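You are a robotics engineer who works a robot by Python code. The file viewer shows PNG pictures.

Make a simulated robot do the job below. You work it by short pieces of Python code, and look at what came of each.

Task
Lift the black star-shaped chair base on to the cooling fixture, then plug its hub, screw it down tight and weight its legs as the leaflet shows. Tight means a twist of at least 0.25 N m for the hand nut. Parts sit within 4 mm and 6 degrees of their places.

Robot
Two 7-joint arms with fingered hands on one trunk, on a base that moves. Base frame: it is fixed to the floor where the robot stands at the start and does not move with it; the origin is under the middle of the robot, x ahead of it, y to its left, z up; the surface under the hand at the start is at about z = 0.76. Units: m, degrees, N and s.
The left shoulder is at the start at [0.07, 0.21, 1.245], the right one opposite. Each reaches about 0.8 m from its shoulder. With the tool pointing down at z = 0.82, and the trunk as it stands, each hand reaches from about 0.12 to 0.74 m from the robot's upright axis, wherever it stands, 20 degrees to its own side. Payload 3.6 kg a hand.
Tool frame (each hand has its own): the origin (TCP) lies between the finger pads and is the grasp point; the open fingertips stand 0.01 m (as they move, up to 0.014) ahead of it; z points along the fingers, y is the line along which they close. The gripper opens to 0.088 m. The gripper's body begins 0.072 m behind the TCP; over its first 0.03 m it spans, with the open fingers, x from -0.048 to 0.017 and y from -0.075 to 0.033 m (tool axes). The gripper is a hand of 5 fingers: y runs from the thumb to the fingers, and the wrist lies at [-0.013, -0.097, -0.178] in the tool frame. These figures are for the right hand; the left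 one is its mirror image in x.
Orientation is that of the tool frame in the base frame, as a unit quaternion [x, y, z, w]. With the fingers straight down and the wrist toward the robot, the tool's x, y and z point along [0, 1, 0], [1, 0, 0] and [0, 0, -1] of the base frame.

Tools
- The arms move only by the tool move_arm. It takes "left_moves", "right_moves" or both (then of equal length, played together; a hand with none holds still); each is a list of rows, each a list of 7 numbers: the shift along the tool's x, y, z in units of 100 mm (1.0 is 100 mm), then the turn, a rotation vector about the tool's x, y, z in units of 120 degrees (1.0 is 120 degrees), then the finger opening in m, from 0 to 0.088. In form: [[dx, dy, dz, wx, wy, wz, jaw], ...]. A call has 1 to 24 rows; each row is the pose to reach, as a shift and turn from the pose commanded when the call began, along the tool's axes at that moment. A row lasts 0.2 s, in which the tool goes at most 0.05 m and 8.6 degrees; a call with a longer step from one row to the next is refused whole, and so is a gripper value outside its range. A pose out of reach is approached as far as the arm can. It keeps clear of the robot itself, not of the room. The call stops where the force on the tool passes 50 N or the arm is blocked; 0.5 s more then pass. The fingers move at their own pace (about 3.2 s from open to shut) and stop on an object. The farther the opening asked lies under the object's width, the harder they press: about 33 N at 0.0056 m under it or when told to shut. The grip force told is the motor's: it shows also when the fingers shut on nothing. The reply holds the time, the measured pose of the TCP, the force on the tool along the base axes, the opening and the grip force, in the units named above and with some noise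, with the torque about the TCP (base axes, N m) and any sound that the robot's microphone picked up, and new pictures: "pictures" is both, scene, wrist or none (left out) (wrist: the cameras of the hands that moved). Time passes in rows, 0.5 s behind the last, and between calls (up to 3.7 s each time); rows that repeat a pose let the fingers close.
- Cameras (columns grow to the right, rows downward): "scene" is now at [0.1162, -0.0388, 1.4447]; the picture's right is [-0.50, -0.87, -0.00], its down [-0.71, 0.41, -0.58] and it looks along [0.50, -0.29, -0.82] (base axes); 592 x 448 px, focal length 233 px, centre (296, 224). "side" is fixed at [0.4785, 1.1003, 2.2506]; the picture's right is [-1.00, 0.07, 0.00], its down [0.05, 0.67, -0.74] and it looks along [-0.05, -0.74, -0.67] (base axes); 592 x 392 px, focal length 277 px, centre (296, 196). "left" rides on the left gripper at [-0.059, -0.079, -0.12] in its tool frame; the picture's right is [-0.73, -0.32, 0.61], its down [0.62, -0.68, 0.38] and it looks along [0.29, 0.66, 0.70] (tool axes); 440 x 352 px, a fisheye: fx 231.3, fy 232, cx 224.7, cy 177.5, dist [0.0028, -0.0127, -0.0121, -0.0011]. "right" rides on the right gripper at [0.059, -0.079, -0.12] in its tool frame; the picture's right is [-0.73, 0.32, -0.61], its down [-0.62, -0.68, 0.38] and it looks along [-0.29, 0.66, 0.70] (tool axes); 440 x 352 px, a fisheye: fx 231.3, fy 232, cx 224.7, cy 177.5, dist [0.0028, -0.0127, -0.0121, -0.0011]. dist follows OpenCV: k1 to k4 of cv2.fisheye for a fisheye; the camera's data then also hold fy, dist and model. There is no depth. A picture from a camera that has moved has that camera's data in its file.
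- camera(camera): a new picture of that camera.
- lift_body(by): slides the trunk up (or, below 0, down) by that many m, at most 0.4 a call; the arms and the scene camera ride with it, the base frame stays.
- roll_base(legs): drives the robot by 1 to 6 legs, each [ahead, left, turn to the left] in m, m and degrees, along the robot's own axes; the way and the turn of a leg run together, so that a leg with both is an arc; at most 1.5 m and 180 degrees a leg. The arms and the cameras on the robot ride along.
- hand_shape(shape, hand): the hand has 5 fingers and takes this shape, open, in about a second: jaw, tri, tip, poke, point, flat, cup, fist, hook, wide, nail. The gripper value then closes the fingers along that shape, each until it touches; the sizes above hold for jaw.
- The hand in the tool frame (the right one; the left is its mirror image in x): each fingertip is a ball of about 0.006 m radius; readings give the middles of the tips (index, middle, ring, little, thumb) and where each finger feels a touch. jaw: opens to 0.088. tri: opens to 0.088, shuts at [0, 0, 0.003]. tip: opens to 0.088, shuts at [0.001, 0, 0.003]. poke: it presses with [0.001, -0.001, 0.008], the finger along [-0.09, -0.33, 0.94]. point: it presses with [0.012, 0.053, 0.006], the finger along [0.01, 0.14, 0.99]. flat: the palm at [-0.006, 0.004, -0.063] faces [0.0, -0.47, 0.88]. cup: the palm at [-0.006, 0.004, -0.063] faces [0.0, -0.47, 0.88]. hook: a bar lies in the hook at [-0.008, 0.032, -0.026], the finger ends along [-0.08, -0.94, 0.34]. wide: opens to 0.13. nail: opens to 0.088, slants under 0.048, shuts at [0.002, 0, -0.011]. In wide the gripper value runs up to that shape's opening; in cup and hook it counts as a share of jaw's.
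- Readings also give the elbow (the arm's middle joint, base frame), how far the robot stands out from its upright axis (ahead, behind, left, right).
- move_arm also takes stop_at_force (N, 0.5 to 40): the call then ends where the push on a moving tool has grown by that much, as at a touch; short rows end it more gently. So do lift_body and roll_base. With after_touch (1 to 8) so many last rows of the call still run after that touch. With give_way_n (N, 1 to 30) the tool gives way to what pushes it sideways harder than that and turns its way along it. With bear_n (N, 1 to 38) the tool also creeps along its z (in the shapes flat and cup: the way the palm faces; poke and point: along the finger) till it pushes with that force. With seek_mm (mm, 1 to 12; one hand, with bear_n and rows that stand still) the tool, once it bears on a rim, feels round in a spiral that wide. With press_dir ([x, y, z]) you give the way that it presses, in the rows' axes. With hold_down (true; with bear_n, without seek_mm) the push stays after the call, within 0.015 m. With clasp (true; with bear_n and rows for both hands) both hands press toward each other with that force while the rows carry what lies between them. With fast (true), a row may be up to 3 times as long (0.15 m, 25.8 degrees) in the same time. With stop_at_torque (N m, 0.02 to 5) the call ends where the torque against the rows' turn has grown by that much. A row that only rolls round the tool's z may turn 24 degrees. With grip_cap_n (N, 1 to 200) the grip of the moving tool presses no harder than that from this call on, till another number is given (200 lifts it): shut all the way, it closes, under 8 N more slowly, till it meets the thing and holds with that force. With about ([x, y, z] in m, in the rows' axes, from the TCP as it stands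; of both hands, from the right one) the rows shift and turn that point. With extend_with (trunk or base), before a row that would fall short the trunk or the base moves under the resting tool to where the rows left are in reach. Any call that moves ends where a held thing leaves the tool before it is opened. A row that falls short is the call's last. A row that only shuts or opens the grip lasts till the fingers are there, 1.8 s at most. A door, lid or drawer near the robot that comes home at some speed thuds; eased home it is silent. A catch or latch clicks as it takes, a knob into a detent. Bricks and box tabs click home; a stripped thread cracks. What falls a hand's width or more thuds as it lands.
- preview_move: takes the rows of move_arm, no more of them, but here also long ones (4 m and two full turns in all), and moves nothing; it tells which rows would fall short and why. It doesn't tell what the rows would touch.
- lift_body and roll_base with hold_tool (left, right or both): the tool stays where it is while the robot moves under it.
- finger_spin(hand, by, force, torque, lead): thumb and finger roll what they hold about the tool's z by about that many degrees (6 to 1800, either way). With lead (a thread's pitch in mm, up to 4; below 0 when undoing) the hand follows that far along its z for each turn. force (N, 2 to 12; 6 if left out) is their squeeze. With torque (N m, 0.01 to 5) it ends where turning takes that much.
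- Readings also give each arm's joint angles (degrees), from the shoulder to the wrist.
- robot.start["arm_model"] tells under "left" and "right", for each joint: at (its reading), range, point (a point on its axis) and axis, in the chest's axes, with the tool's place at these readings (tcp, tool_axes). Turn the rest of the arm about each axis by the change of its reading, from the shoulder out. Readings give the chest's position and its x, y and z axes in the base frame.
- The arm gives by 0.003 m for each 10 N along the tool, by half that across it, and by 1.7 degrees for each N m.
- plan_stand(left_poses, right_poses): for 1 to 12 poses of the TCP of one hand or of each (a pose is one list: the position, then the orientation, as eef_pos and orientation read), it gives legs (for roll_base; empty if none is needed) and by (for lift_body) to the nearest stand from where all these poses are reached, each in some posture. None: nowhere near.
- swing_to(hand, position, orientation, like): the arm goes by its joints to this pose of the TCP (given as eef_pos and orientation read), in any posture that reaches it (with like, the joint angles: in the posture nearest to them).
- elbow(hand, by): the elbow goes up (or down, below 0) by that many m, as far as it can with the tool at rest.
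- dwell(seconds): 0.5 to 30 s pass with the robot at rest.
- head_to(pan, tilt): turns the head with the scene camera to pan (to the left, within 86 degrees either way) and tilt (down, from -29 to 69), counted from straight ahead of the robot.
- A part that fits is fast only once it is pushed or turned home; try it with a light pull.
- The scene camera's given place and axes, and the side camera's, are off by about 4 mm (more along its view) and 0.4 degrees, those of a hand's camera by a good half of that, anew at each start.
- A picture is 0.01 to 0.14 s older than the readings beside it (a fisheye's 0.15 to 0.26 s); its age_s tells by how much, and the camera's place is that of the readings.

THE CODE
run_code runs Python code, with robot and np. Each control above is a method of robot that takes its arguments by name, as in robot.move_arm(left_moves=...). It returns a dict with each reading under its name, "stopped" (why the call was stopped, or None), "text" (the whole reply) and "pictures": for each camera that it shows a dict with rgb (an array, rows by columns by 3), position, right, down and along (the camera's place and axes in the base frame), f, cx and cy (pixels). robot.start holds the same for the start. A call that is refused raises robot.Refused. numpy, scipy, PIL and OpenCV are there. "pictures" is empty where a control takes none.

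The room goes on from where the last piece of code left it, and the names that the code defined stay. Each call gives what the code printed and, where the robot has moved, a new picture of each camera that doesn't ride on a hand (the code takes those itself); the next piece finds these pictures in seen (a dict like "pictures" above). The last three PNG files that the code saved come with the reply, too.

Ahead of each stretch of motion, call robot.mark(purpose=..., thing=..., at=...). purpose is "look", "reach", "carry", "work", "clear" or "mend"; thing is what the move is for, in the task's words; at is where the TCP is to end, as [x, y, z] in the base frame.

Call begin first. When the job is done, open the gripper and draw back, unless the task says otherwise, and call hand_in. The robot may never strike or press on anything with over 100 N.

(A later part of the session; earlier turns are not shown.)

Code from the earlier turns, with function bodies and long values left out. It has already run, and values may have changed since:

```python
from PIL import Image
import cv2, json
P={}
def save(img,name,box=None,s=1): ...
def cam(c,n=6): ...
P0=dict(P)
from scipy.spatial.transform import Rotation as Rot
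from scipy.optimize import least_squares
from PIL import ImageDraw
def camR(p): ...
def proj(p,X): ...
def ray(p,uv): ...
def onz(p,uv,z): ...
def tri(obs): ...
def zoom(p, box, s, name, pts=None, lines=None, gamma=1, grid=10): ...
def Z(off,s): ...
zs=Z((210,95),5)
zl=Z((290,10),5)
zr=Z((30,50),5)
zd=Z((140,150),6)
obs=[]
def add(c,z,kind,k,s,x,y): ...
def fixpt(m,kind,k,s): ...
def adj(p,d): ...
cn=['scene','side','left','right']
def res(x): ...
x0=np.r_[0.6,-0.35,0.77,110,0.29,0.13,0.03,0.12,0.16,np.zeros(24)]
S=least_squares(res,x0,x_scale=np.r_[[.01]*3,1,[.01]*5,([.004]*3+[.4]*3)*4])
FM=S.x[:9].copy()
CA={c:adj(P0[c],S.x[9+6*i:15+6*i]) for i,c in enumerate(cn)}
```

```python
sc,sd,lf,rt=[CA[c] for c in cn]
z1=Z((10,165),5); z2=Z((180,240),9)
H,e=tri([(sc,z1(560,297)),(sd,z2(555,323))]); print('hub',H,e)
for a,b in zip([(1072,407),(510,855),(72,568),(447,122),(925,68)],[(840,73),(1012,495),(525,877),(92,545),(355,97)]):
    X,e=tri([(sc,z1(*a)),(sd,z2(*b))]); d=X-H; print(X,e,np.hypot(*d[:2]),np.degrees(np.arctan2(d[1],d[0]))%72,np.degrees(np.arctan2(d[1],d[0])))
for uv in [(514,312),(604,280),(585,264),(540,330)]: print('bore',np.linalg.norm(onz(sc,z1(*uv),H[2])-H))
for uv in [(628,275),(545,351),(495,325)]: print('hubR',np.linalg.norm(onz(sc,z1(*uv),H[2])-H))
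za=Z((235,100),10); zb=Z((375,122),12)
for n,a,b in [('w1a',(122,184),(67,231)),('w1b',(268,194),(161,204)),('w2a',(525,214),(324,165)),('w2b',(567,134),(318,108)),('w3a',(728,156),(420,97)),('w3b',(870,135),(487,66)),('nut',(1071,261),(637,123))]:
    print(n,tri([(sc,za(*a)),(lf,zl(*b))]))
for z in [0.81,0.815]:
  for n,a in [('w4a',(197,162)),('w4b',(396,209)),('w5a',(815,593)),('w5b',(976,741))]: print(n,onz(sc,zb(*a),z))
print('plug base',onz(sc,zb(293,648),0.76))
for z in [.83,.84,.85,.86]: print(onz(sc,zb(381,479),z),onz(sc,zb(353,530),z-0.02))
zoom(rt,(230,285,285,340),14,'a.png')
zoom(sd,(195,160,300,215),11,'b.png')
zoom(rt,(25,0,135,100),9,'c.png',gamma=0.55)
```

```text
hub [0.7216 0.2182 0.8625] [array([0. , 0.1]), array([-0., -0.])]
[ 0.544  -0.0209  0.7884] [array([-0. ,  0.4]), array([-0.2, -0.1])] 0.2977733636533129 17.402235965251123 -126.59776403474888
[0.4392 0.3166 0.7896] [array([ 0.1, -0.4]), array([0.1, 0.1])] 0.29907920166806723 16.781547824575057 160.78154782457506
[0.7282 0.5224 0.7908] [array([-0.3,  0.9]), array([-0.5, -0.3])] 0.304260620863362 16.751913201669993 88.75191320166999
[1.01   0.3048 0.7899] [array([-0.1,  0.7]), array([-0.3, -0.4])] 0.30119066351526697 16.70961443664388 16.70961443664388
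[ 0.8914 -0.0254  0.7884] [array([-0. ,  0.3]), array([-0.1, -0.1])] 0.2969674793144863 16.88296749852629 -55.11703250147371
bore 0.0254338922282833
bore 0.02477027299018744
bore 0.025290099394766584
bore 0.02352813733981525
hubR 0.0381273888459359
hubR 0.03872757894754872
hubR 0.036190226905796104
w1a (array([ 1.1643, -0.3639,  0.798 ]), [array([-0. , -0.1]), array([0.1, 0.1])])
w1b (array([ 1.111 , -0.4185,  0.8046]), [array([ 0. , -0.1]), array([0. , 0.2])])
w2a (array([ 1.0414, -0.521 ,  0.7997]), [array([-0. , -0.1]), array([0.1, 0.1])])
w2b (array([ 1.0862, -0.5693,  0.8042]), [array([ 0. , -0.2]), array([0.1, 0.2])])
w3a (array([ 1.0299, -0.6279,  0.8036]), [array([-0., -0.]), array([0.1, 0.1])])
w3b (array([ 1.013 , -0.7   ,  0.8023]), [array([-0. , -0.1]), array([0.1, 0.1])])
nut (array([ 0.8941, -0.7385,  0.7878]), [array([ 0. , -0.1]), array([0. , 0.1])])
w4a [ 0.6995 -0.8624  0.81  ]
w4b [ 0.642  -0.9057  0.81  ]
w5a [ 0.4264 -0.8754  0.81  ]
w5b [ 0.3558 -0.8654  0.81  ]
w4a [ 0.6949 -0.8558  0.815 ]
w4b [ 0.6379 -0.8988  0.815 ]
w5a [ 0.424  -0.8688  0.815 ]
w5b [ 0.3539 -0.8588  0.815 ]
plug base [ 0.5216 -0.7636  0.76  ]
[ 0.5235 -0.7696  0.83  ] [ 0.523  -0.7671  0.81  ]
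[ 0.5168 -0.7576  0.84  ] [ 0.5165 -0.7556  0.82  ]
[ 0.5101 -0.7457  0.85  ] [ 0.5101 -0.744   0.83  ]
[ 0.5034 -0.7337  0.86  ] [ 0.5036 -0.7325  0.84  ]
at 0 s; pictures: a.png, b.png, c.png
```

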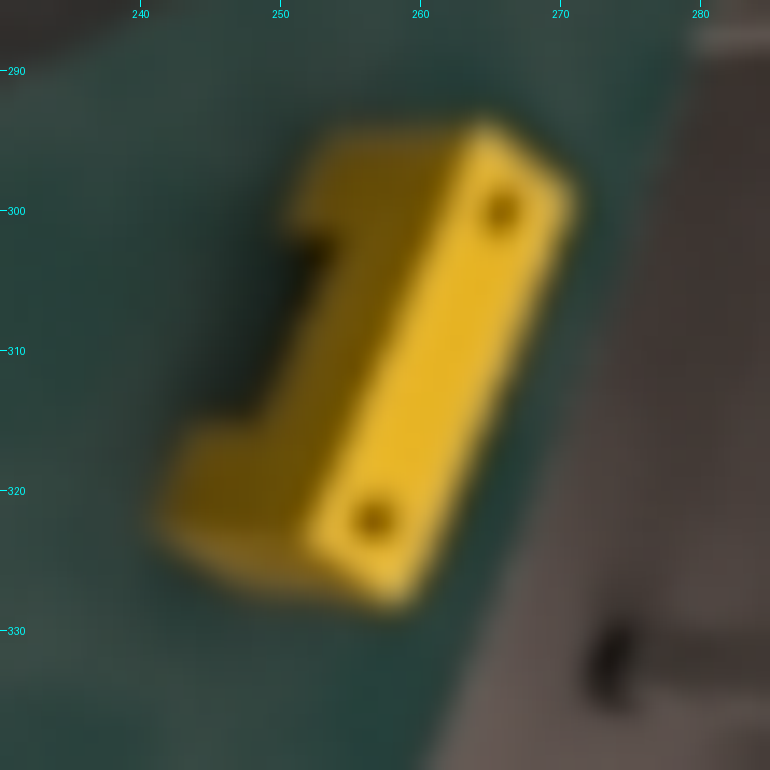

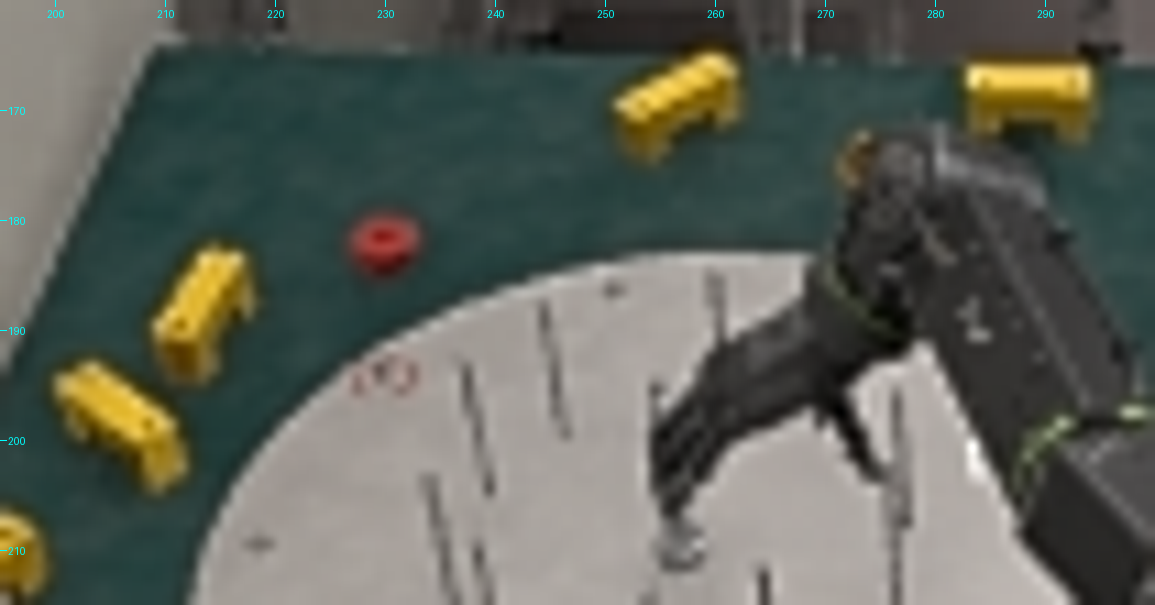

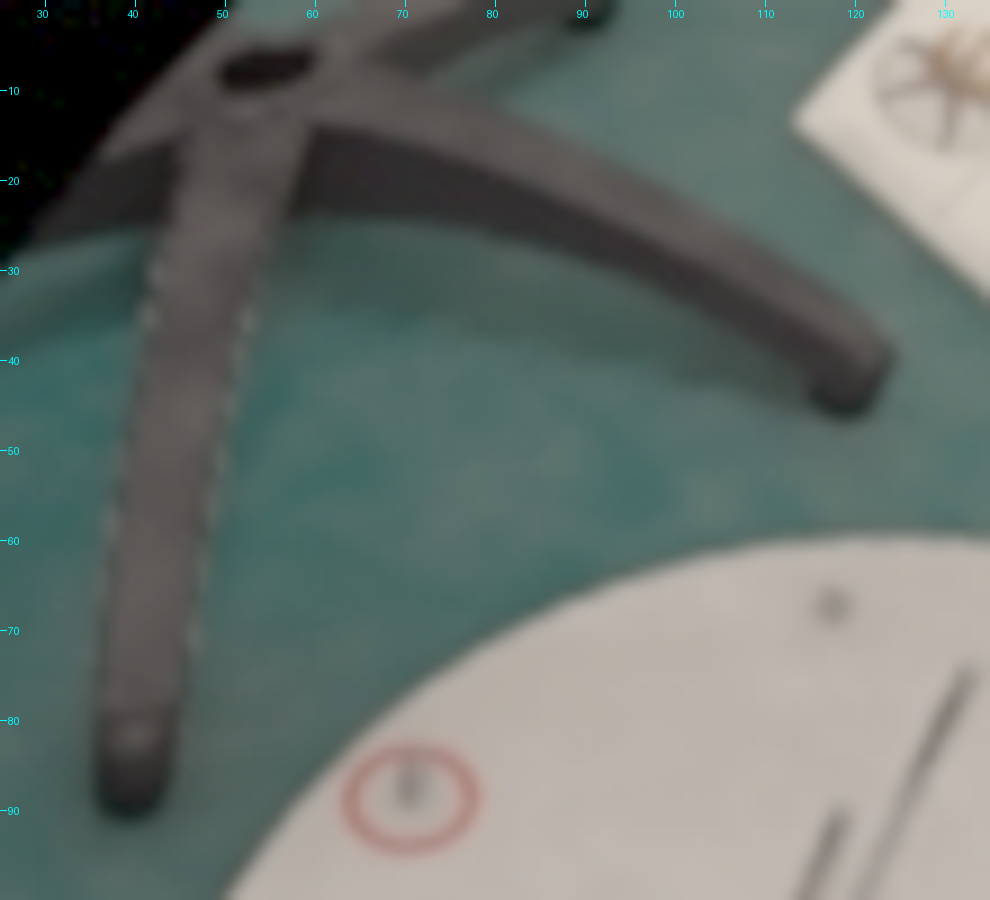

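```python
for n,uv in [('fr',(487,205)),('br',(361,96)),('bl',(36,172)),('f',(0,411))]: print(n,onz(sc,uv,0.76))
for n,uv in [('fl',(301,363)),('fr',(304,166)),('bl',(122,355))]: print(n,onz(sd,uv,0.76))
for n,uv in [('footL',(153,386)),('footR',(398,277))]: print(n,onz(sc,uv,0.0))
L=[]
for z in [0,0.2]:
    L.append([[0.267,0.267,z],[0.267,-0.267,z],[-0.267,-0.267,z],[-0.267,0.267,z],[0.267,0.267,z]])
L.append([[0,0,0],[0,0,1.245]])
zoom(sd,(270,120,420,340),5.5,'a.png',lines=L,pts=[[0,0,z] for z in [0.76,0.9,1.0,1.1,1.245]]+[[-0.1,0,.76],[-0.2,0,.76]],gamma=0.7)
zoom(sc,(0,0,592,448),2,'b.png',gamma=0.7,grid=50)
zoom(sd,(110,330,330,392),5,'c.png',gamma=0.7)
```

```text
fr [ 0.2433 -0.9387  0.76  ]
br [ 1.1122 -1.0366  0.76  ]
bl [1.2969 0.5432 0.76  ]
f [0.4094 0.5721 0.76  ]
fl [0.4207 0.6525 0.76  ]
fr [ 0.2529 -0.9466  0.76  ]
bl [1.2942 0.5523 0.76  ]
footL [0.4736 0.5928 0.    ]
footR [ 0.2893 -0.9001  0.    ]
at 0 s; pictures: a.png, b.png, c.png
```

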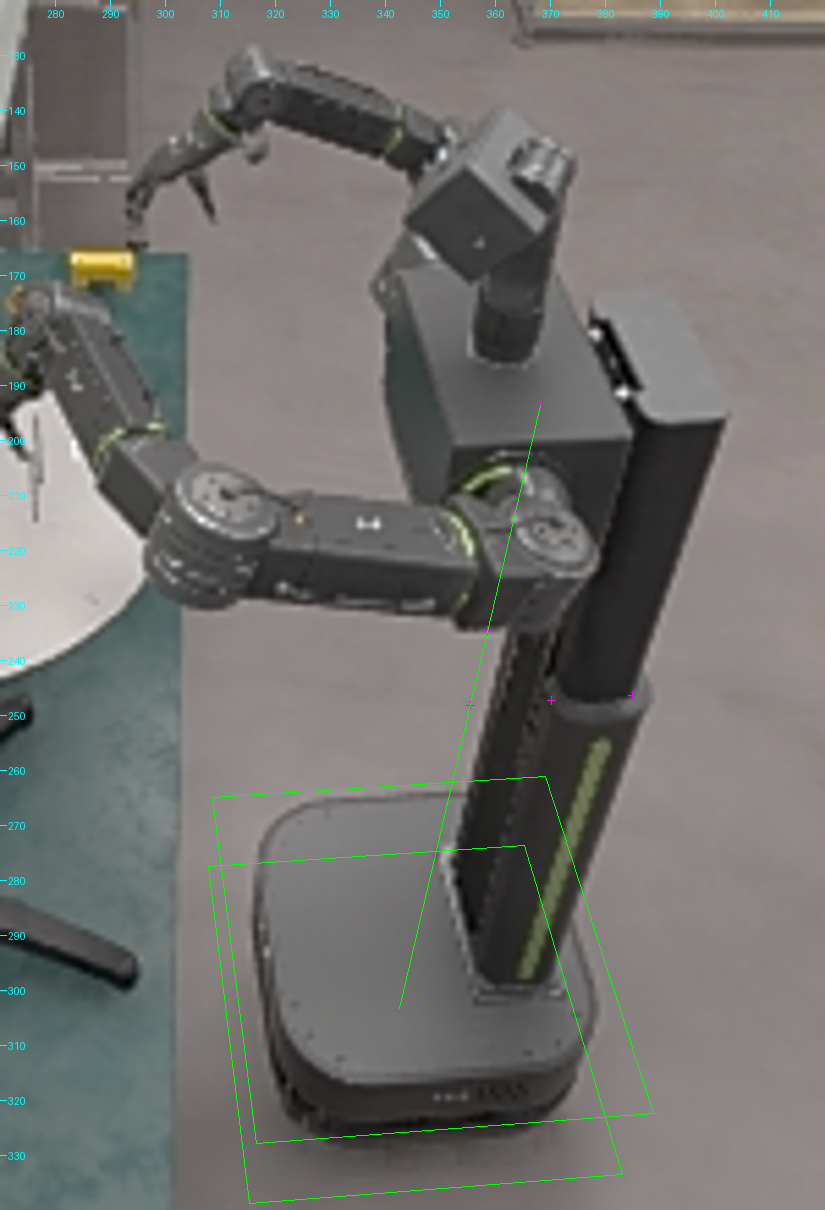

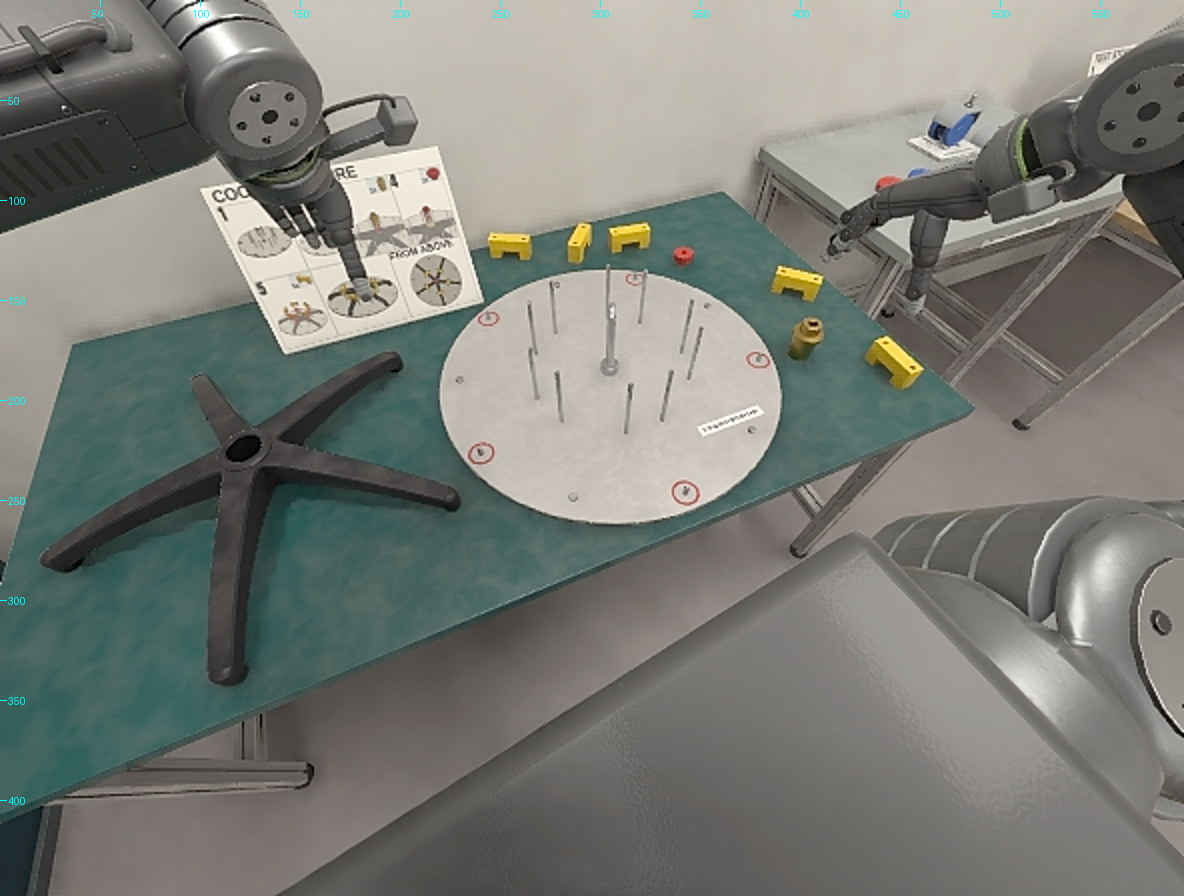

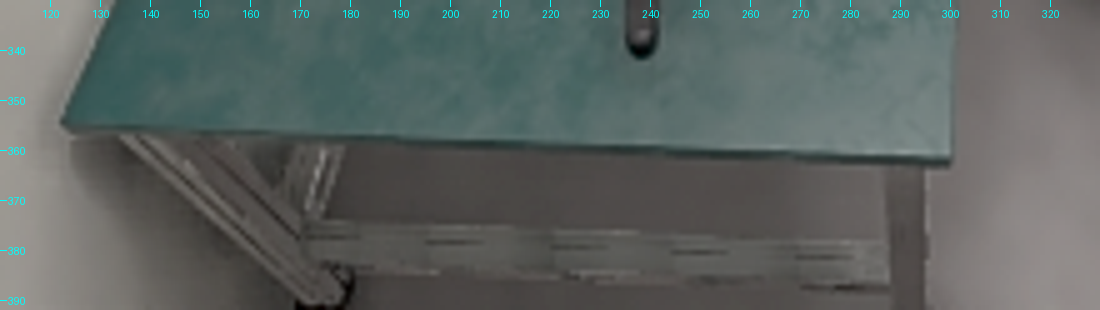

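```python
from scipy import ndimage as ndi
def contour_pts(F,level,mask=None):
    F=F-level; pts=[]
    a,b=F[:,:-1],F[:,1:]; i,j=np.nonzero(a*b<0); pts.append(np.c_[j+0.5+a[i,j]/(a[i,j]-b[i,j]),i+0.5])
    a,b=F[:-1],F[1:]; i,j=np.nonzero(a*b<0); pts.append(np.c_[j+0.5,i+0.5+a[i,j]/(a[i,j]-b[i,j])])
    pts=np.vstack(pts)
    if mask is not None: pts=pts[mask[pts[:,1].astype(int),pts[:,0].astype(int)]]
    return pts
def rays(p,uv):
    uv=np.atleast_2d(uv)
    if p.get('model')=='fisheye':
        a=(uv[:,0]-p['cx'])/p['f']; b=(uv[:,1]-p['cy'])/p['fy']; td=np.hypot(a,b)+1e-12; th=td.copy(); k=p['dist']
        for i in range(12): th=td/(1+k[0]*th**2+k[1]*th**4+k[2]*th**6+k[3]*th**8)
        d=np.c_[np.sin(th)*a/td,np.sin(th)*b/td,np.cos(th)]
    else:
        d=np.c_[(uv[:,0]-p['cx'])/p['f'],(uv[:,1]-p['cy'])/p['f'],np.ones(len(uv))]; d/=np.linalg.norm(d,axis=1)[:,None]
    return d@camR(p)
def raymin(sdf,o,d,zlo,zhi,n=40):
    t0=(zhi-o[2])/d[:,2]; t1=(zlo-o[2])/d[:,2]; ar=np.arange(len(d))
    for it,m in enumerate([n,9,9,9]):
        T=t0[:,None]+(t1-t0)[:,None]*np.linspace(0,1,m); v=sdf(o+d[:,None,:]*T[...,None])
        i=v.argmin(1); st=(t1-t0)/(m-1); tb=T[ar,i]; t0=tb-st; t1=tb+st
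    return v[ar,i],tb
def base_sdf(pose,sh):
    c=np.array(pose[:3]); R=Rot.from_euler('zyx',[pose[3],pose[5],pose[4]],degrees=True).as_matrix()
    w0,w1,t0,t1,t2,b0,b1,b2,rb,hb,ch=sh
    pt=np.polyfit([.05,.175,.3],[t0,t1,t2],2); pb=np.polyfit([.05,.175,.3],[b0,b1,b2],2)
    def f(X):
        q=(X-c)@R; rho=np.hypot(q[...,0],q[...,1]); a=(np.arctan2(q[...,1],q[...,0])+np.pi/5)%(2*np.pi/5)-np.pi/5
        r=rho*np.cos(a); t=abs(rho*np.sin(a)); z=q[...,2]
        w=w0+(w1-w0)*(r-.05)/.25; top=np.polyval(pt,r); bot=np.polyval(pb,r)
        leg=np.maximum.reduce([t-w,z-top,bot-z,r-.3,(t-w+z-top+ch)*.707])
        rr=np.hypot(r-.3,t)
        boss=np.maximum.reduce([rr-rb,-z,z-hb,(rr-rb+z-hb+ch)*.707])
        hub=np.maximum.reduce([rho-.038,z-.1025,.04-z])
        return np.minimum.reduce([leg,boss,hub])
    return f
sh=np.array([.024,.014,.098,.075,.03,.045,.04,.008,.015,.03,.004]); bp=np.array([.7216,.2185,.76,16.9,0,0])
D={}
for c in cn:
    p=CA[c]; a=ndi.gaussian_filter(p['rgb'].astype(float),(.5,.5,0)); F=(a[...,1]-a[...,0])
    q=proj(p,[[.72,.0,.76]])[0].astype(int); q2=proj(p,[[.62,.08,.83]])[0].astype(int)
    lv=(F[q[1],q[0]]+F[q2[1],q2[0]])/2; print(c,a[q[1],q[0]],a[q2[1],q2[0]])
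    pts=contour_pts(F,lv); d=rays(p,pts); ok=d[:,2]<-.2; pts,d=pts[ok],d[ok]
    v,t=raymin(base_sdf(bp,sh),p['position'],d,.75,.875); ok=abs(v)<.007
    if c=='left': ok&=(pts[:,0]>275)|(pts[:,1]<225)|(pts[:,1]>300)
    D[c]=(pts[ok],d[ok])
def res(x):
    f=base_sdf([x[0],x[1],.76,x[2],0,0],x[3:]); r=[]
    for c in cn:
        v,t=raymin(f,CA[c]['position'],D[c][1],.75,.875); r.append(v/t*CA[c]['f'])
    return np.r_[np.concatenate(r),(x[3:]-sh)/.01]
S=least_squares(res,np.r_[bp[:2],bp[3],sh],x_scale=np.r_[.01,.01,1,[.01]*11],diff_step=1e-3,loss='soft_l1',f_scale=.4,max_nfev=25)
print(S.x,np.median(abs(S.fun))); SH=S.x[3:]; BP=np.array([S.x[0],S.x[1],.76,S.x[2],0,0])
def outline(p,sdf,box,zlo,zhi,ss=2):
    u,v=np.meshgrid(np.arange(box[0],box[2],1/ss)+.5/ss,np.arange(box[1],box[3],1/ss)+.5/ss)
    d=rays(p,np.c_[u.ravel(),v.ravel()]); d[:,2]=np.minimum(d[:,2],-.05)
    val,t=raymin(sdf,np.array(p['position']),d,zlo,zhi,n=24)
    return contour_pts(val.reshape(u.shape),0)/ss+box[:2]
def dots(im,pts,box,s,col=(0,255,0)):
    d=ImageDraw.Draw(im)
    for u,v in pts: d.point(((u-box[0])*s,(v-box[1])*s),fill=col)
    return im
box=(10,165,245,355)
dots(zoom(sc,box,5,None,gamma=.55),outline(sc,base_sdf(BP,SH),box,.75,.875),box,5,(255,255,0)).save('a.png')
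```

```text
scene [44.4406 71.3446 66.3449] [47.3569 45.2729 43.5362]
side [44.1207 65.2162 63.1317] [40.1453 39.3726 39.468 ]
left [41.9047 59.8931 57.0838] [62.3082 58.2015 57.2852]
right [37.7024 57.7027 53.0003] [37.1067 34.0114 33.0114]
[ 0.7236  0.2195 16.737   0.0214  0.0185  0.1033  0.078   0.0388  0.0389  0.0426  0.0072  0.0163  0.0378  0.0094] 0.24393550488824906
at 0 s; pictures: a.png
```

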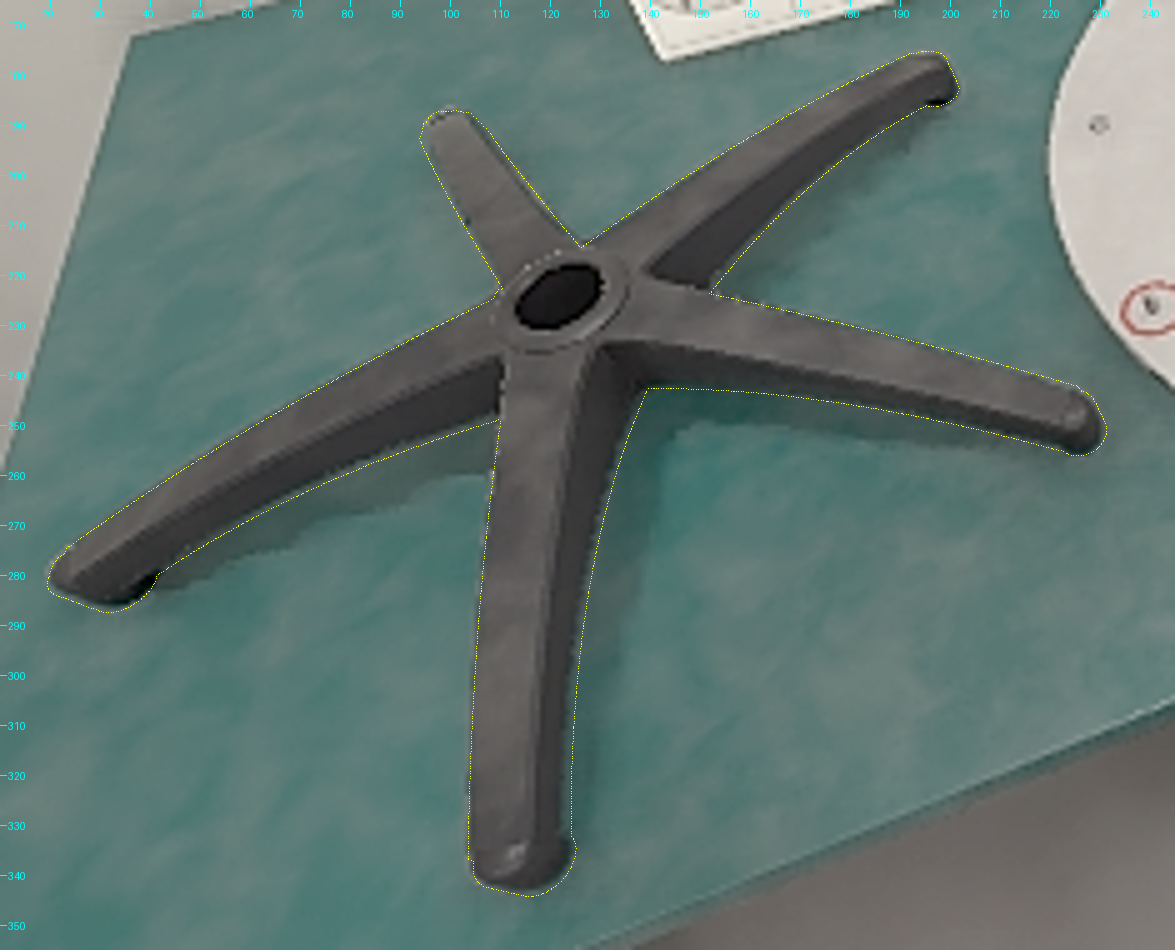

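```python
AM=robot.start['arm_model']
def fk(h,q):
    m=AM[h]; R=np.eye(3); t=np.zeros(3); pts=[]
    for i in range(7):
        a=np.array(m['axis'][i]); a=a/np.linalg.norm(a); p=np.array(m['point'][i]); pts.append(R@p+t)
        Ri=Rot.from_rotvec(a*np.radians(q[i]-m['at'][i])).as_matrix()
        t=R@(p-Ri@p)+t; R=R@Ri
    return R@np.array(m['tcp'])+t,R@np.array(m['tool_axes']).T,np.array(pts)
R0=np.array([[0,1,0],[1,0,0],[0,0,-1.]]).T
def Rz(a): return Rot.from_euler('z',a,degrees=True).as_matrix()
def down(yaw,pitch=0):  # yaw of the tool's y; pitch>0: fingers point forward
    return Rz(yaw)@Rot.from_euler('y',-pitch,degrees=True).as_matrix()@R0
def ik(h,pos,R,stand,zc=1.245,q0=None):
    W=Rz(stand[2]); p=W.T@(np.array(pos)-[stand[0],stand[1],zc]); Rc=W.T@R
    rg=np.array(AM[h]['range']); mid=rg.mean(1); hw=(rg[:,1]-rg[:,0])/2
    def r(q):
        a,b,_=fk(h,q); return np.r_[(a-p)*1000,Rot.from_matrix(b@Rc.T).as_rotvec()*300,((q-mid)/hw)**3*1.0]
    s=1 if h=='right' else -1
    if q0 is None: q0=[20,45,s*50,80,s*40,-40,0]
    S=least_squares(r,np.clip(q0,rg[:,0]+.1,rg[:,1]-.1),bounds=(rg[:,0],rg[:,1]),max_nfev=60)
    el=W@fk(h,S.x)[2][3]+[stand[0],stand[1],zc]
    return np.round(S.x),round(np.linalg.norm(S.fun[:6]),1),el.round(2)
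def e2(a): return np.array([np.cos(np.radians(a)),np.sin(np.radians(a)),0])
HB=np.array([.7228,.219,0]); AB=16.8; FC=np.array([FM[0],FM[1],0]); AF=FM[3]-72
for stand in [(0.2,0.15,0),(0.22,0.1,10),(0.15,0.1,10)]:
  for zc in [1.245,1.35]:
    print(stand,zc)
    for z in [.83,1.03]:
        print('  L',ik('left',HB+.088*e2(AB+72)+[0,0,z],down(AB-18),stand,zc),' R',ik('right',HB+.088*e2(AB-72)+[0,0,z],down(AB+18),stand,zc))
```

```text
(0.2, 0.15, 0) 1.245
  L (array([ 25.,  32., -45.,  99.,  14., -67.,  46.]), np.float64(0.0), array([0.4 , 0.51, 1.01]))  R (array([ 35.,   9., -43.,  74.,  27., -58.,   3.]), np.float64(0.0), array([ 0.46, -0.08,  1.01]))
  L (array([ 101.,   48., -111.,  116.,   54.,  -64.,   79.]), np.float64(0.0), array([0.49, 0.57, 1.28]))  R (array([ 88.,  27., -95.,  92.,  66., -54.,  39.]), np.float64(0.0), array([ 0.55, -0.17,  1.24]))
(0.2, 0.15, 0) 1.35
  L (array([ 23.,  27., -51.,  79.,   7., -50.,  50.]), np.float64(0.0), array([0.4 , 0.48, 1.1 ]))  R (array([ 34.,   1., -42.,  48.,  28., -38.,  -8.]), np.float64(0.0), array([ 0.46, -0.05,  1.11]))
  L (array([ 50.,  45., -67., 110.,  30., -74.,  62.]), np.float64(0.0), array([0.46, 0.56, 1.21]))  R (array([ 56.,  22., -67.,  86.,  43., -61.,  24.]), np.float64(0.0), array([ 0.52, -0.15,  1.19]))
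(0.22, 0.1, 10) 1.245
  L (array([ 37.,  34., -62.,  95.,  22., -61.,  48.]), np.float64(0.0), array([0.4 , 0.5 , 1.04]))  R (array([ 34.,  20., -51.,  85.,  25., -59.,  23.]), np.float64(0.0), array([ 0.52, -0.15,  1.01]))
  L (array([ 85.,  45., -91., 113.,  52., -69.,  64.]), np.float64(0.1), array([0.45, 0.55, 1.22]))  R (array([ 89.,  35., -96., 103.,  59., -59.,  53.]), np.float64(0.1), array([ 0.61, -0.2 ,  1.24]))
(0.22, 0.1, 10) 1.35
  L (array([ 30.,  25., -60.,  75.,  13., -45.,  45.]), np.float64(0.0), array([0.39, 0.45, 1.11]))  R (array([ 24.,   6., -34.,  63.,  16., -44.,   4.]), np.float64(0.0), array([ 0.47, -0.08,  1.08]))
  L (array([ 61.,  42., -79., 107.,  35., -66.,  60.]), np.float64(0.0), array([0.43, 0.54, 1.23]))  R (array([ 52.,  29., -65.,  97.,  37., -66.,  37.]), np.float64(0.0), array([ 0.57, -0.18,  1.19]))
(0.15, 0.1, 10) 1.245
  L (array([ 48.,  26., -67.,  76.,  29., -54.,  43.]), np.float64(0.0), array([0.38, 0.47, 1.06]))  R (array([ 42.,  13., -47.,  65.,  31., -53.,  10.]), np.float64(0.0), array([ 0.48, -0.1 ,  1.03]))
  L (array([ 89.,  36., -95.,  94.,  58., -61.,  57.]), np.float64(0.1), array([0.41, 0.52, 1.24]))  R (array([ 89.,  30., -95.,  84.,  68., -53.,  39.]), np.float64(0.0), array([ 0.55, -0.17,  1.24]))
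(0.15, 0.1, 10) 1.35
  L (array([ 42.,  15., -66.,  52.,  24., -36.,  39.]), np.float64(0.0), array([0.38, 0.41, 1.13]))  R (array([ 43.,   3., -49.,  32.,  38., -31.,  -3.]), np.float64(0.0), array([ 0.47, -0.05,  1.14]))
  L (array([ 54.,  30., -63.,  88.,  35., -67.,  42.]), np.float64(0.0), array([0.39, 0.49, 1.2 ]))  R (array([ 58.,  24., -66.,  78.,  45., -59.,  26.]), np.float64(0.0), array([ 0.52, -0.15,  1.21]))
at 0 s; pictures: none, as the robot has not moved
```

```python
ST=robot.start; LOG=[]
def upd(r,show=True):
    global ST; ST=r; LOG.append({k:v for k,v in r.items() if k!='pictures'})
    if show:
        print('t',r['clock'],'stopped',r['stopped'],'base',r['robot x, y, heading'],'chest',r['chest position'])
        for h in ['left','right']:
            p,R=pose(h); print(' ',h,p,'ypr',Rot.from_matrix(R@R0.T).as_euler('ZYX',degrees=True).round(2),'F',r[h+'_contact_force'],'T',r[h+'_wrist_torque'],'open',r[h+'_opening'],r[h+'_grip_force'])
        known=set(robot.start.keys())
        ex={k:v for k,v in r.items() if k not in known}
        if ex: print(' ',ex)
    return r
def pose(h,r=None):
    r=r or ST; return np.array(r[h+'_eef_pos'],float),Rot.from_quat(r[h+'_orientation']).as_matrix()
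def roll_to(x,y,hd,**kw):
    a,b,c=ST['robot x, y, heading']; d=Rz(-c)@[x-a,y-b,0]; th=np.radians(hd-c)
    if abs(th)>1e-4:
        V=np.array([[np.sin(th),-(1-np.cos(th))],[1-np.cos(th),np.sin(th)]])/th; d=np.linalg.solve(V,d[:2])
    return upd(robot.roll_base(legs=[[float(d[0]),float(d[1]),float(hd-c)]],**kw))
SHOTS=[dict(P0[c],name=c,st=robot.start) for c in cn]
def shot(c,n=6):
    p=cam(c,n); p['name']=c; p['st']=LOG[-1]; SHOTS.append(p); return p
GL=HB+.088*e2(AB+72)+[0,0,.828]; GR=HB+.088*e2(AB-72)+[0,0,.828]
robot.mark(purpose='reach',thing='black star-shaped chair base',at=GL.tolist())
r=roll_to(.20,.08,10); print(r['text'])
upd(robot.head_to(pan=0,tilt=55))
for c in cn: P[c]=shot(c)
save(P['left']['rgb'],'a.png',None,2); save(P['right']['rgb'],'b.png',None,2)
```

```text
t 2.2 stopped None base [0.1944, 0.0797, 10.1] chest [0.2002, 0.0798, 1.2456]
  left [0.7618 0.1433 1.1781] ypr [10.14  0.31  0.19] F [-0.4, -0.4, -0.1] T [0.01, 0.0, 0.05] open 0.0878 0.1
  right [ 0.5986 -0.3236  1.1594] ypr [10.14  0.31  0.19] F [-0.1, -0.8, 0.4] T [0.01, 0.04, -0.01] open 0.0878 0.1
clock: 2.2
left_eef_pos: [0.7618, 0.1433, 1.1781]
left_orientation: [0.642, 0.767, -0.001, -0.003]
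left_contact_force: [-0.4, -0.4, -0.1]
left_wrist_torque: [0.01, 0.0, 0.05]
left_opening: 0.0878
left_grip_force: 0.1
left_shape: jaw
left_fingertips: [[-0.0053, 0.0485, 0.0018], [0.0087, 0.0503, 0.0029], [0.0229, 0.0504, 0.0], [0.0363, 0.048, -0.0162], [-0.0005, -0.0497, 0.0015]]
left_joint angles: [109.3, 12.6, -94.6, 86.6, 73.1, -80.9, 76.1]
left_elbow: [0.5056, 0.389, 1.3438]
right_eef_pos: [0.5986, -0.3236, 1.1594]
right_orientation: [0.642, 0.767, -0.001, -0.003]
right_contact_force: [-0.1, -0.8, 0.4]
right_wrist_torque: [0.01, 0.04, -0.01]
right_opening: 0.0878
right_grip_force: 0.1
right_shape: jaw
right_fingertips: [[0.0042, 0.0486, 0.0021], [-0.0093, 0.0503, 0.0031], [-0.0231, 0.0494, -0.0002], [-0.0365, 0.0481, -0.0157], [-0.0003, -0.0497, 0.0015]]
right_joint angles: [-65.9, 63.4, 94.5, 126.0, 90.5, -81.0, 9.6]
right_elbow: [0.2519, -0.4174, 1.2019]
trunk travel left (down, up): [-0.781, 0.159]
robot x, y, heading: [0.1944, 0.0797, 10.1]
stands out: [0.633, 0.267, 0.308, 0.558]
chest position: [0.2002, 0.0798, 1.2456]
chest axes: [[0.9844, 0.1761, -0.0032], [-0.1761, 0.9844, 0.0013], [0.0034, -0.0008, 1.0]]
head pan, tilt: [-29.8, 54.7]
t 3.6 stopped None base [0.1943, 0.0796, 10.1] chest [0.1987, 0.0781, 1.2461]
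  left [0.7625 0.1447 1.1786] ypr [10.14  0.23  0.1 ] F [0.3, -0.2, 0.6] T [-0.02, 0.03, 0.01] open 0.0878 0.1
  right [ 0.597  -0.3235  1.1604] ypr [9.98 0.24 0.1 ] F [-0.3, -0.2, 0.7] T [0.01, -0.01, 0.02] open 0.0878 0.0
at 4 s; pictures: scene, side, a.png, b.png
```

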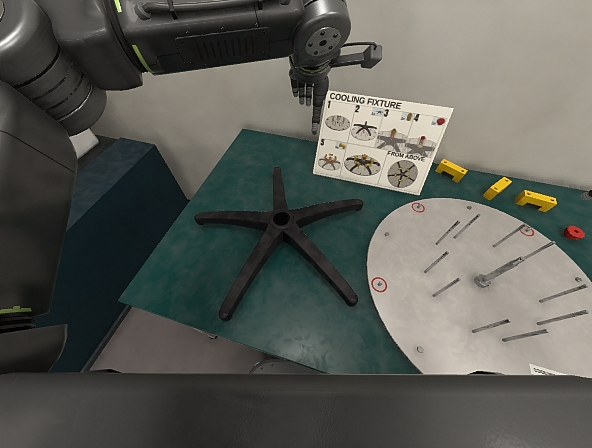

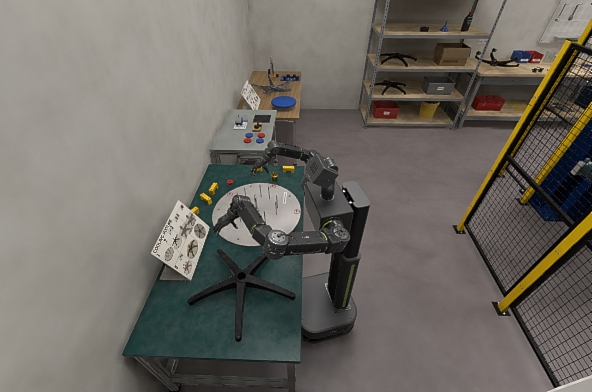

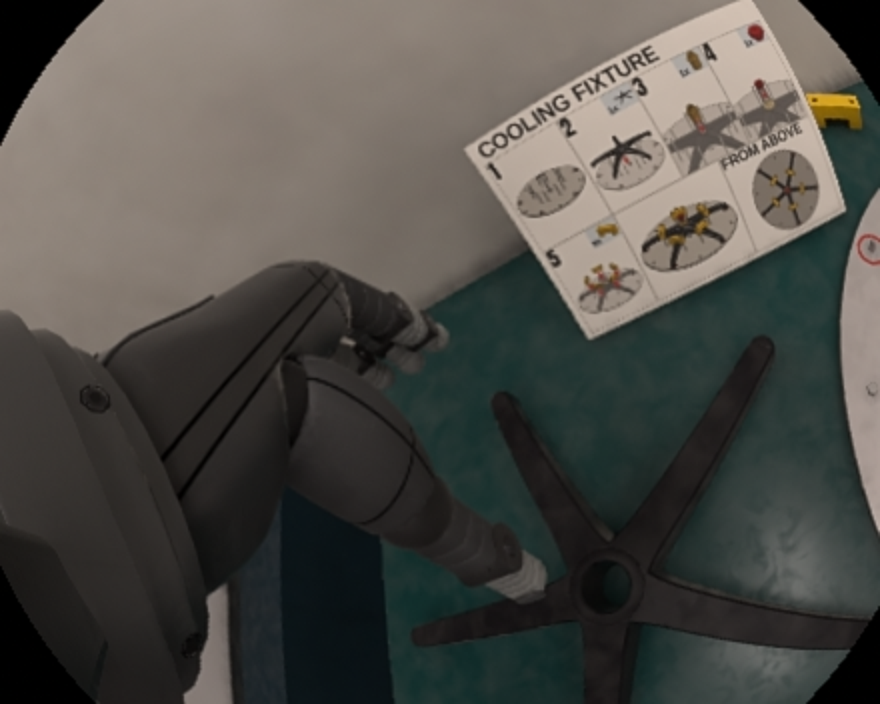

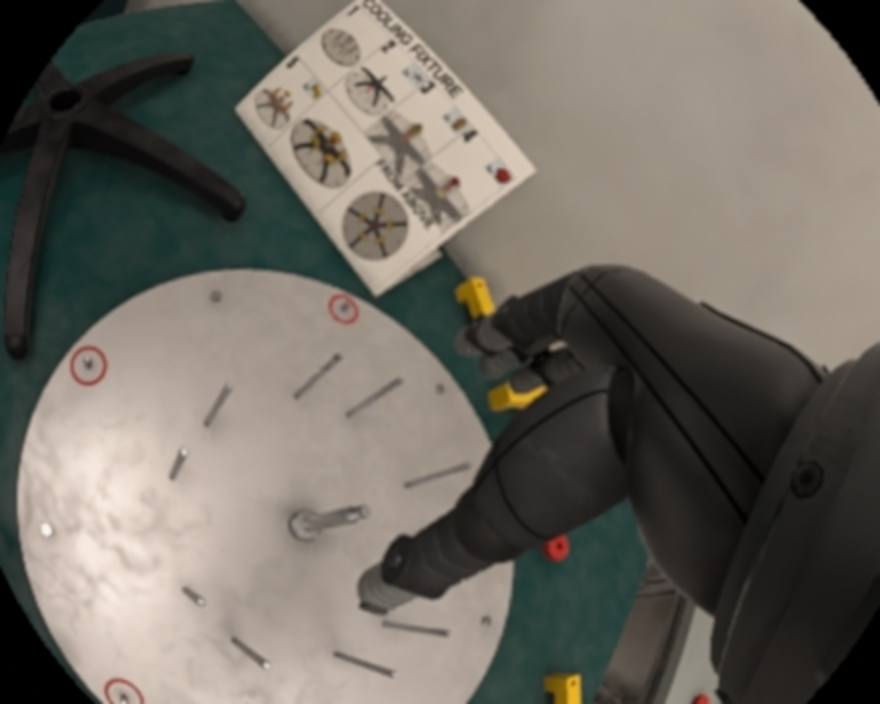

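```python
for i in range(3):
    p=robot.camera(camera='right')['pictures']['right']; print(p['position'],p['along'])
def madj(p,d):  # offsets in the camera's axes
    R=camR(p).T; return adj(p,np.r_[R@d[:3],R@d[3:6]])
MT={}
for c in cn:
    R=camR(P0[c]); MT[c]=np.r_[R@(CA[c]['position']-P0[c]['position']),R@np.degrees(Rot.from_matrix(camR(CA[c]).T@R).as_rotvec())]
def cal(p):
    q=madj(p,MT[p['name']])
    return adj(q,p['d']) if 'd' in p else q
# hand masks in the wrist pictures
HM={}
m=np.zeros((352,440),np.uint8); cv2.fillPoly(m,[np.array([(0,140),(100,135),(160,120),(215,145),(235,165),(235,215),(285,280),(275,310),(220,305),(145,265),(110,310),(110,352),(0,352)])],1); HM['left']=m>0
m=np.zeros((352,440),np.uint8); cv2.fillPoly(m,[np.array([(440,140),(350,140),(295,122),(240,148),(220,168),(220,215),(168,285),(178,315),(230,308),(310,268),(345,312),(345,352),(440,352)])],1); HM['right']=m>0
yy,xx=np.mgrid[:352,:440]
for c in HM: HM[c]=HM[c]|(np.hypot(xx-224.7,yy-177.5)>238)
def samp(A,uv): return ndi.map_coordinates(A,[uv[...,1]-.5,uv[...,0]-.5],order=1,mode='nearest')
def inside(p,uv,m=4):
    h,w=p['rgb'].shape[:2]
    ok=(m<uv[0]<w-m) and (m<uv[1]<h-m)
    return ok and not (p['name'] in HM and HM[p['name']][int(uv[1]),int(uv[0])])
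FM=np.r_[FM[:9],0.0205,0.335]  # + ring radius, plate radius
def curve(m,F):  # F rows: kind,k,s,t -> point and tangent
    F=np.array(F,float); kind,k,s,t=F[:,:4].T
    a=np.radians(m[3]-72*k); e=np.c_[np.cos(a),np.sin(a),0*a]; n=np.c_[-np.sin(a),np.cos(a),0*a]; c=np.array(m[:3]); up=np.array([0,0,1.])
    ct=np.c_[np.cos(t),np.sin(t),0*t]; st=np.c_[-np.sin(t),np.cos(t),0*t]; K=kind[:,None]
    X=np.where(K==0,c+m[4]*e+m[9]*ct,np.where(K==1,c+m[5]*e+s[:,None]*m[6]*n+t[:,None]*up,c+m[10]*ct))
    return X,np.where(K==1,up,st)
def normals(p,X,T):
    u=proj(p,X); t=proj(p,X+1e-4*T)-u; t/=np.linalg.norm(t,axis=1)[:,None]; return u,np.c_[-t[:,1],t[:,0]]
def detect(p,occ=None,W=3.0):
    a=p['rgb'].astype(float); lum=a.mean(2); red=(a[...,0]-a[...,1]); G=a[...,1]
    F=[(0,k,0,t) for k in range(5) for t in np.linspace(0,2*np.pi,20,endpoint=False)]+[(1,k,s,t) for k in range(5) for s in (1,-1) for t in np.linspace(.012,.115,8)]+[(2,0,0,t) for t in np.linspace(0,2*np.pi,90,endpoint=False)]
    X,T=curve(FM,F); U,N=normals(p,X,T); out=[]; o=np.array(p['position'])
    vis=np.ones(len(X),bool)
    if occ is not None:
        L=X[:,None,:]+(o-X)[:,None,:]*np.linspace(0,.8,200)[None,:,None]; vis=occ(L).min(1)>.004
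    for f,x,u,n,v in zip(F,X,U,N,vis):
        if not v or (x-o)@p['along']<0.02 or not inside(p,u): continue
        px=p['f']/np.linalg.norm(x-o)
        if f[0]==2:
            if (x-FM[:3])[:2]@(x-o)[:2]<0.01: continue
            s=np.arange(-W-1,W+1.01,.1); pr=samp(lum,u+s[:,None]*n); rd=samp(red,u+s[:,None]*n)
            if abs(pr[0]-pr[-1])<50 or min(rd[0],rd[-1])>-6: continue
            g=abs(np.gradient(ndi.gaussian_filter1d(pr,5))); w=np.maximum(g-.5*g.max(),0); d=(w*s).sum()/w.sum()
        else:
            hw=(.003 if f[0]==1 else .0015)*px; s=np.arange(-W-hw-1,W+hw+1.01,.1); pr=samp(G,u+s[:,None]*n)
            bg=np.linspace(pr[:5].mean(),pr[-5:].mean(),len(s))
            if bg.min()<85 or abs(bg[0]-bg[-1])>22: continue
            g=bg-pr
            if g.max()<15: continue
            w=np.clip(g-.3*g.max(),0,.3*g.max()); lab,nl=ndi.label(w>0)
            if nl!=1 or (w>0).sum()*.1>2*hw*1.5+2.5: continue
            d=(w*s).sum()/w.sum()
            if f[0]==0 and samp(red,(u+d*n)[None])[0]<28: continue
        out.append((*f,*(u+d*n)))
    return np.array(out).reshape(-1,6)
def fres(p,m,F):
    if len(F)==0: return np.zeros(0)
    X,T=curve(m,F); U,N=normals(p,X,T); return ((F[:,4:6]-U)*N).sum(1)
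def bundle(shots,verbose=True):
    global FM
    mv=[p for p in shots if p['name']!='side']
    def cams(x):
        out=[];j=0
        for p in shots:
            i=cn.index(p['name']); q=madj(p,x[11+6*i:17+6*i])
            if p['name']!='side': q=adj(q,x[35+6*j:41+6*j]); j+=1
            out.append(q)
        return out
    sg=np.r_[[.004,.004,.006,.4,.4,.4]*2,[.0025,.0025,.0035,.25,.25,.25]*2,[.0007,.0007,.0007,.08,.08,.08]*len(mv)]
    def res(x):
        C=cams(x); r=[fres(q,x,p['F'])/.3 for p,q in zip(shots,C)]
        r=np.concatenate(r); r=r/(1+(r/1.5)**2)**.35
        ex=[(proj(C[cn.index(c)],fixpt(x,kind,k,s))[0]-uv)/.5 for c,kind,k,s,uv in obs if kind in('rt','stud')]
        return np.r_[r,np.concatenate(ex),x[11:]/sg]
    x0=np.r_[FM,np.concatenate([MT[c] for c in cn]),np.concatenate([p.get('d',np.zeros(6)) for p in mv])]
    S=least_squares(res,x0,x_scale=np.r_[[.003]*3,.3,[.003]*7,sg],max_nfev=15)
    FM=S.x[:11].copy()
    for i,c in enumerate(cn): MT[c]=S.x[11+6*i:17+6*i].copy()
    for j,p in enumerate(mv): p['d']=S.x[35+6*j:41+6*j].copy()
    if verbose:
        sdv=np.sqrt(np.diag(np.linalg.inv(S.jac.T@S.jac)))
        print('FM',FM,'\nsd',sdv[:11]); 
        for i,c in enumerate(cn): print(c,MT[c],sdv[11+6*i:17+6*i])
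        for p in shots: print(p['name'],len(p['F']),np.round(np.median(abs(fres(cal(p),FM,p['F']))),2) if len(p['F']) else '',p.get('d'))
for it in range(2):
    for p in SHOTS: p['F']=detect(cal(p),W=3-it)
    bundle(SHOTS,it==1)
save(P['scene']['rgb'],'a.png',(305,85,460,200),8)
save(P['left']['rgb'],'b.png',(228,0,430,175),6)
```

```text
[ 0.5077 -0.2803  1.2788] [ 0.6957 -0.1687 -0.6983]
[ 0.5077 -0.2803  1.2788] [ 0.6957 -0.1687 -0.6983]
[ 0.5077 -0.2803  1.2788] [ 0.6957 -0.1687 -0.6983]
FM [  0.6612  -0.3894   0.7757 101.5746   0.2981   0.1502   0.036    0.1258   0.1572   0.0202   0.3274] 
sd [0.0021 0.002  0.0026 0.1119 0.0008 0.0004 0.0001 0.0005 0.0011 0.0001 0.0008]
scene [ 0.0019  0.0025  0.0038 -0.3432 -0.1427 -0.0876] [0.0013 0.0016 0.002  0.0762 0.09   0.1081]
side [-0.0014  0.0005  0.0064  0.19    0.122   0.2606] [0.0031 0.0038 0.004  0.1007 0.1003 0.131 ]
left [-0.0005  0.0006 -0.0004  0.1285 -0.0879 -0.3013] [0.0016 0.0016 0.0021 0.1207 0.1032 0.106 ]
right [ 0.0014 -0.0032  0.0008 -0.0921 -0.0082  0.3212] [0.0017 0.0017 0.0022 0.092  0.0769 0.0951]
scene 191 0.06 [ 0.0001 -0.0003 -0.0002  0.0071 -0.018   0.0047]
side 85 0.09 None
left 129 0.07 [-0.0004  0.0002 -0.0002  0.0162  0.0295 -0.0046]
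right 170 0.06 [-0.0003 -0.0001  0.0003  0.0292  0.0409 -0.011 ]
scene 149 0.08 [-0.0003  0.0001  0.0001 -0.0168  0.0232  0.0015]
side 88 0.09 None
left 14 0.06 [ 0.0004 -0.0001  0.0002 -0.0245 -0.0589  0.0215]
right 148 0.09 [ 0.0005  0.0003 -0.0001 -0.0025 -0.0441 -0.0174]
at 4 s; pictures: a.png, b.png
```

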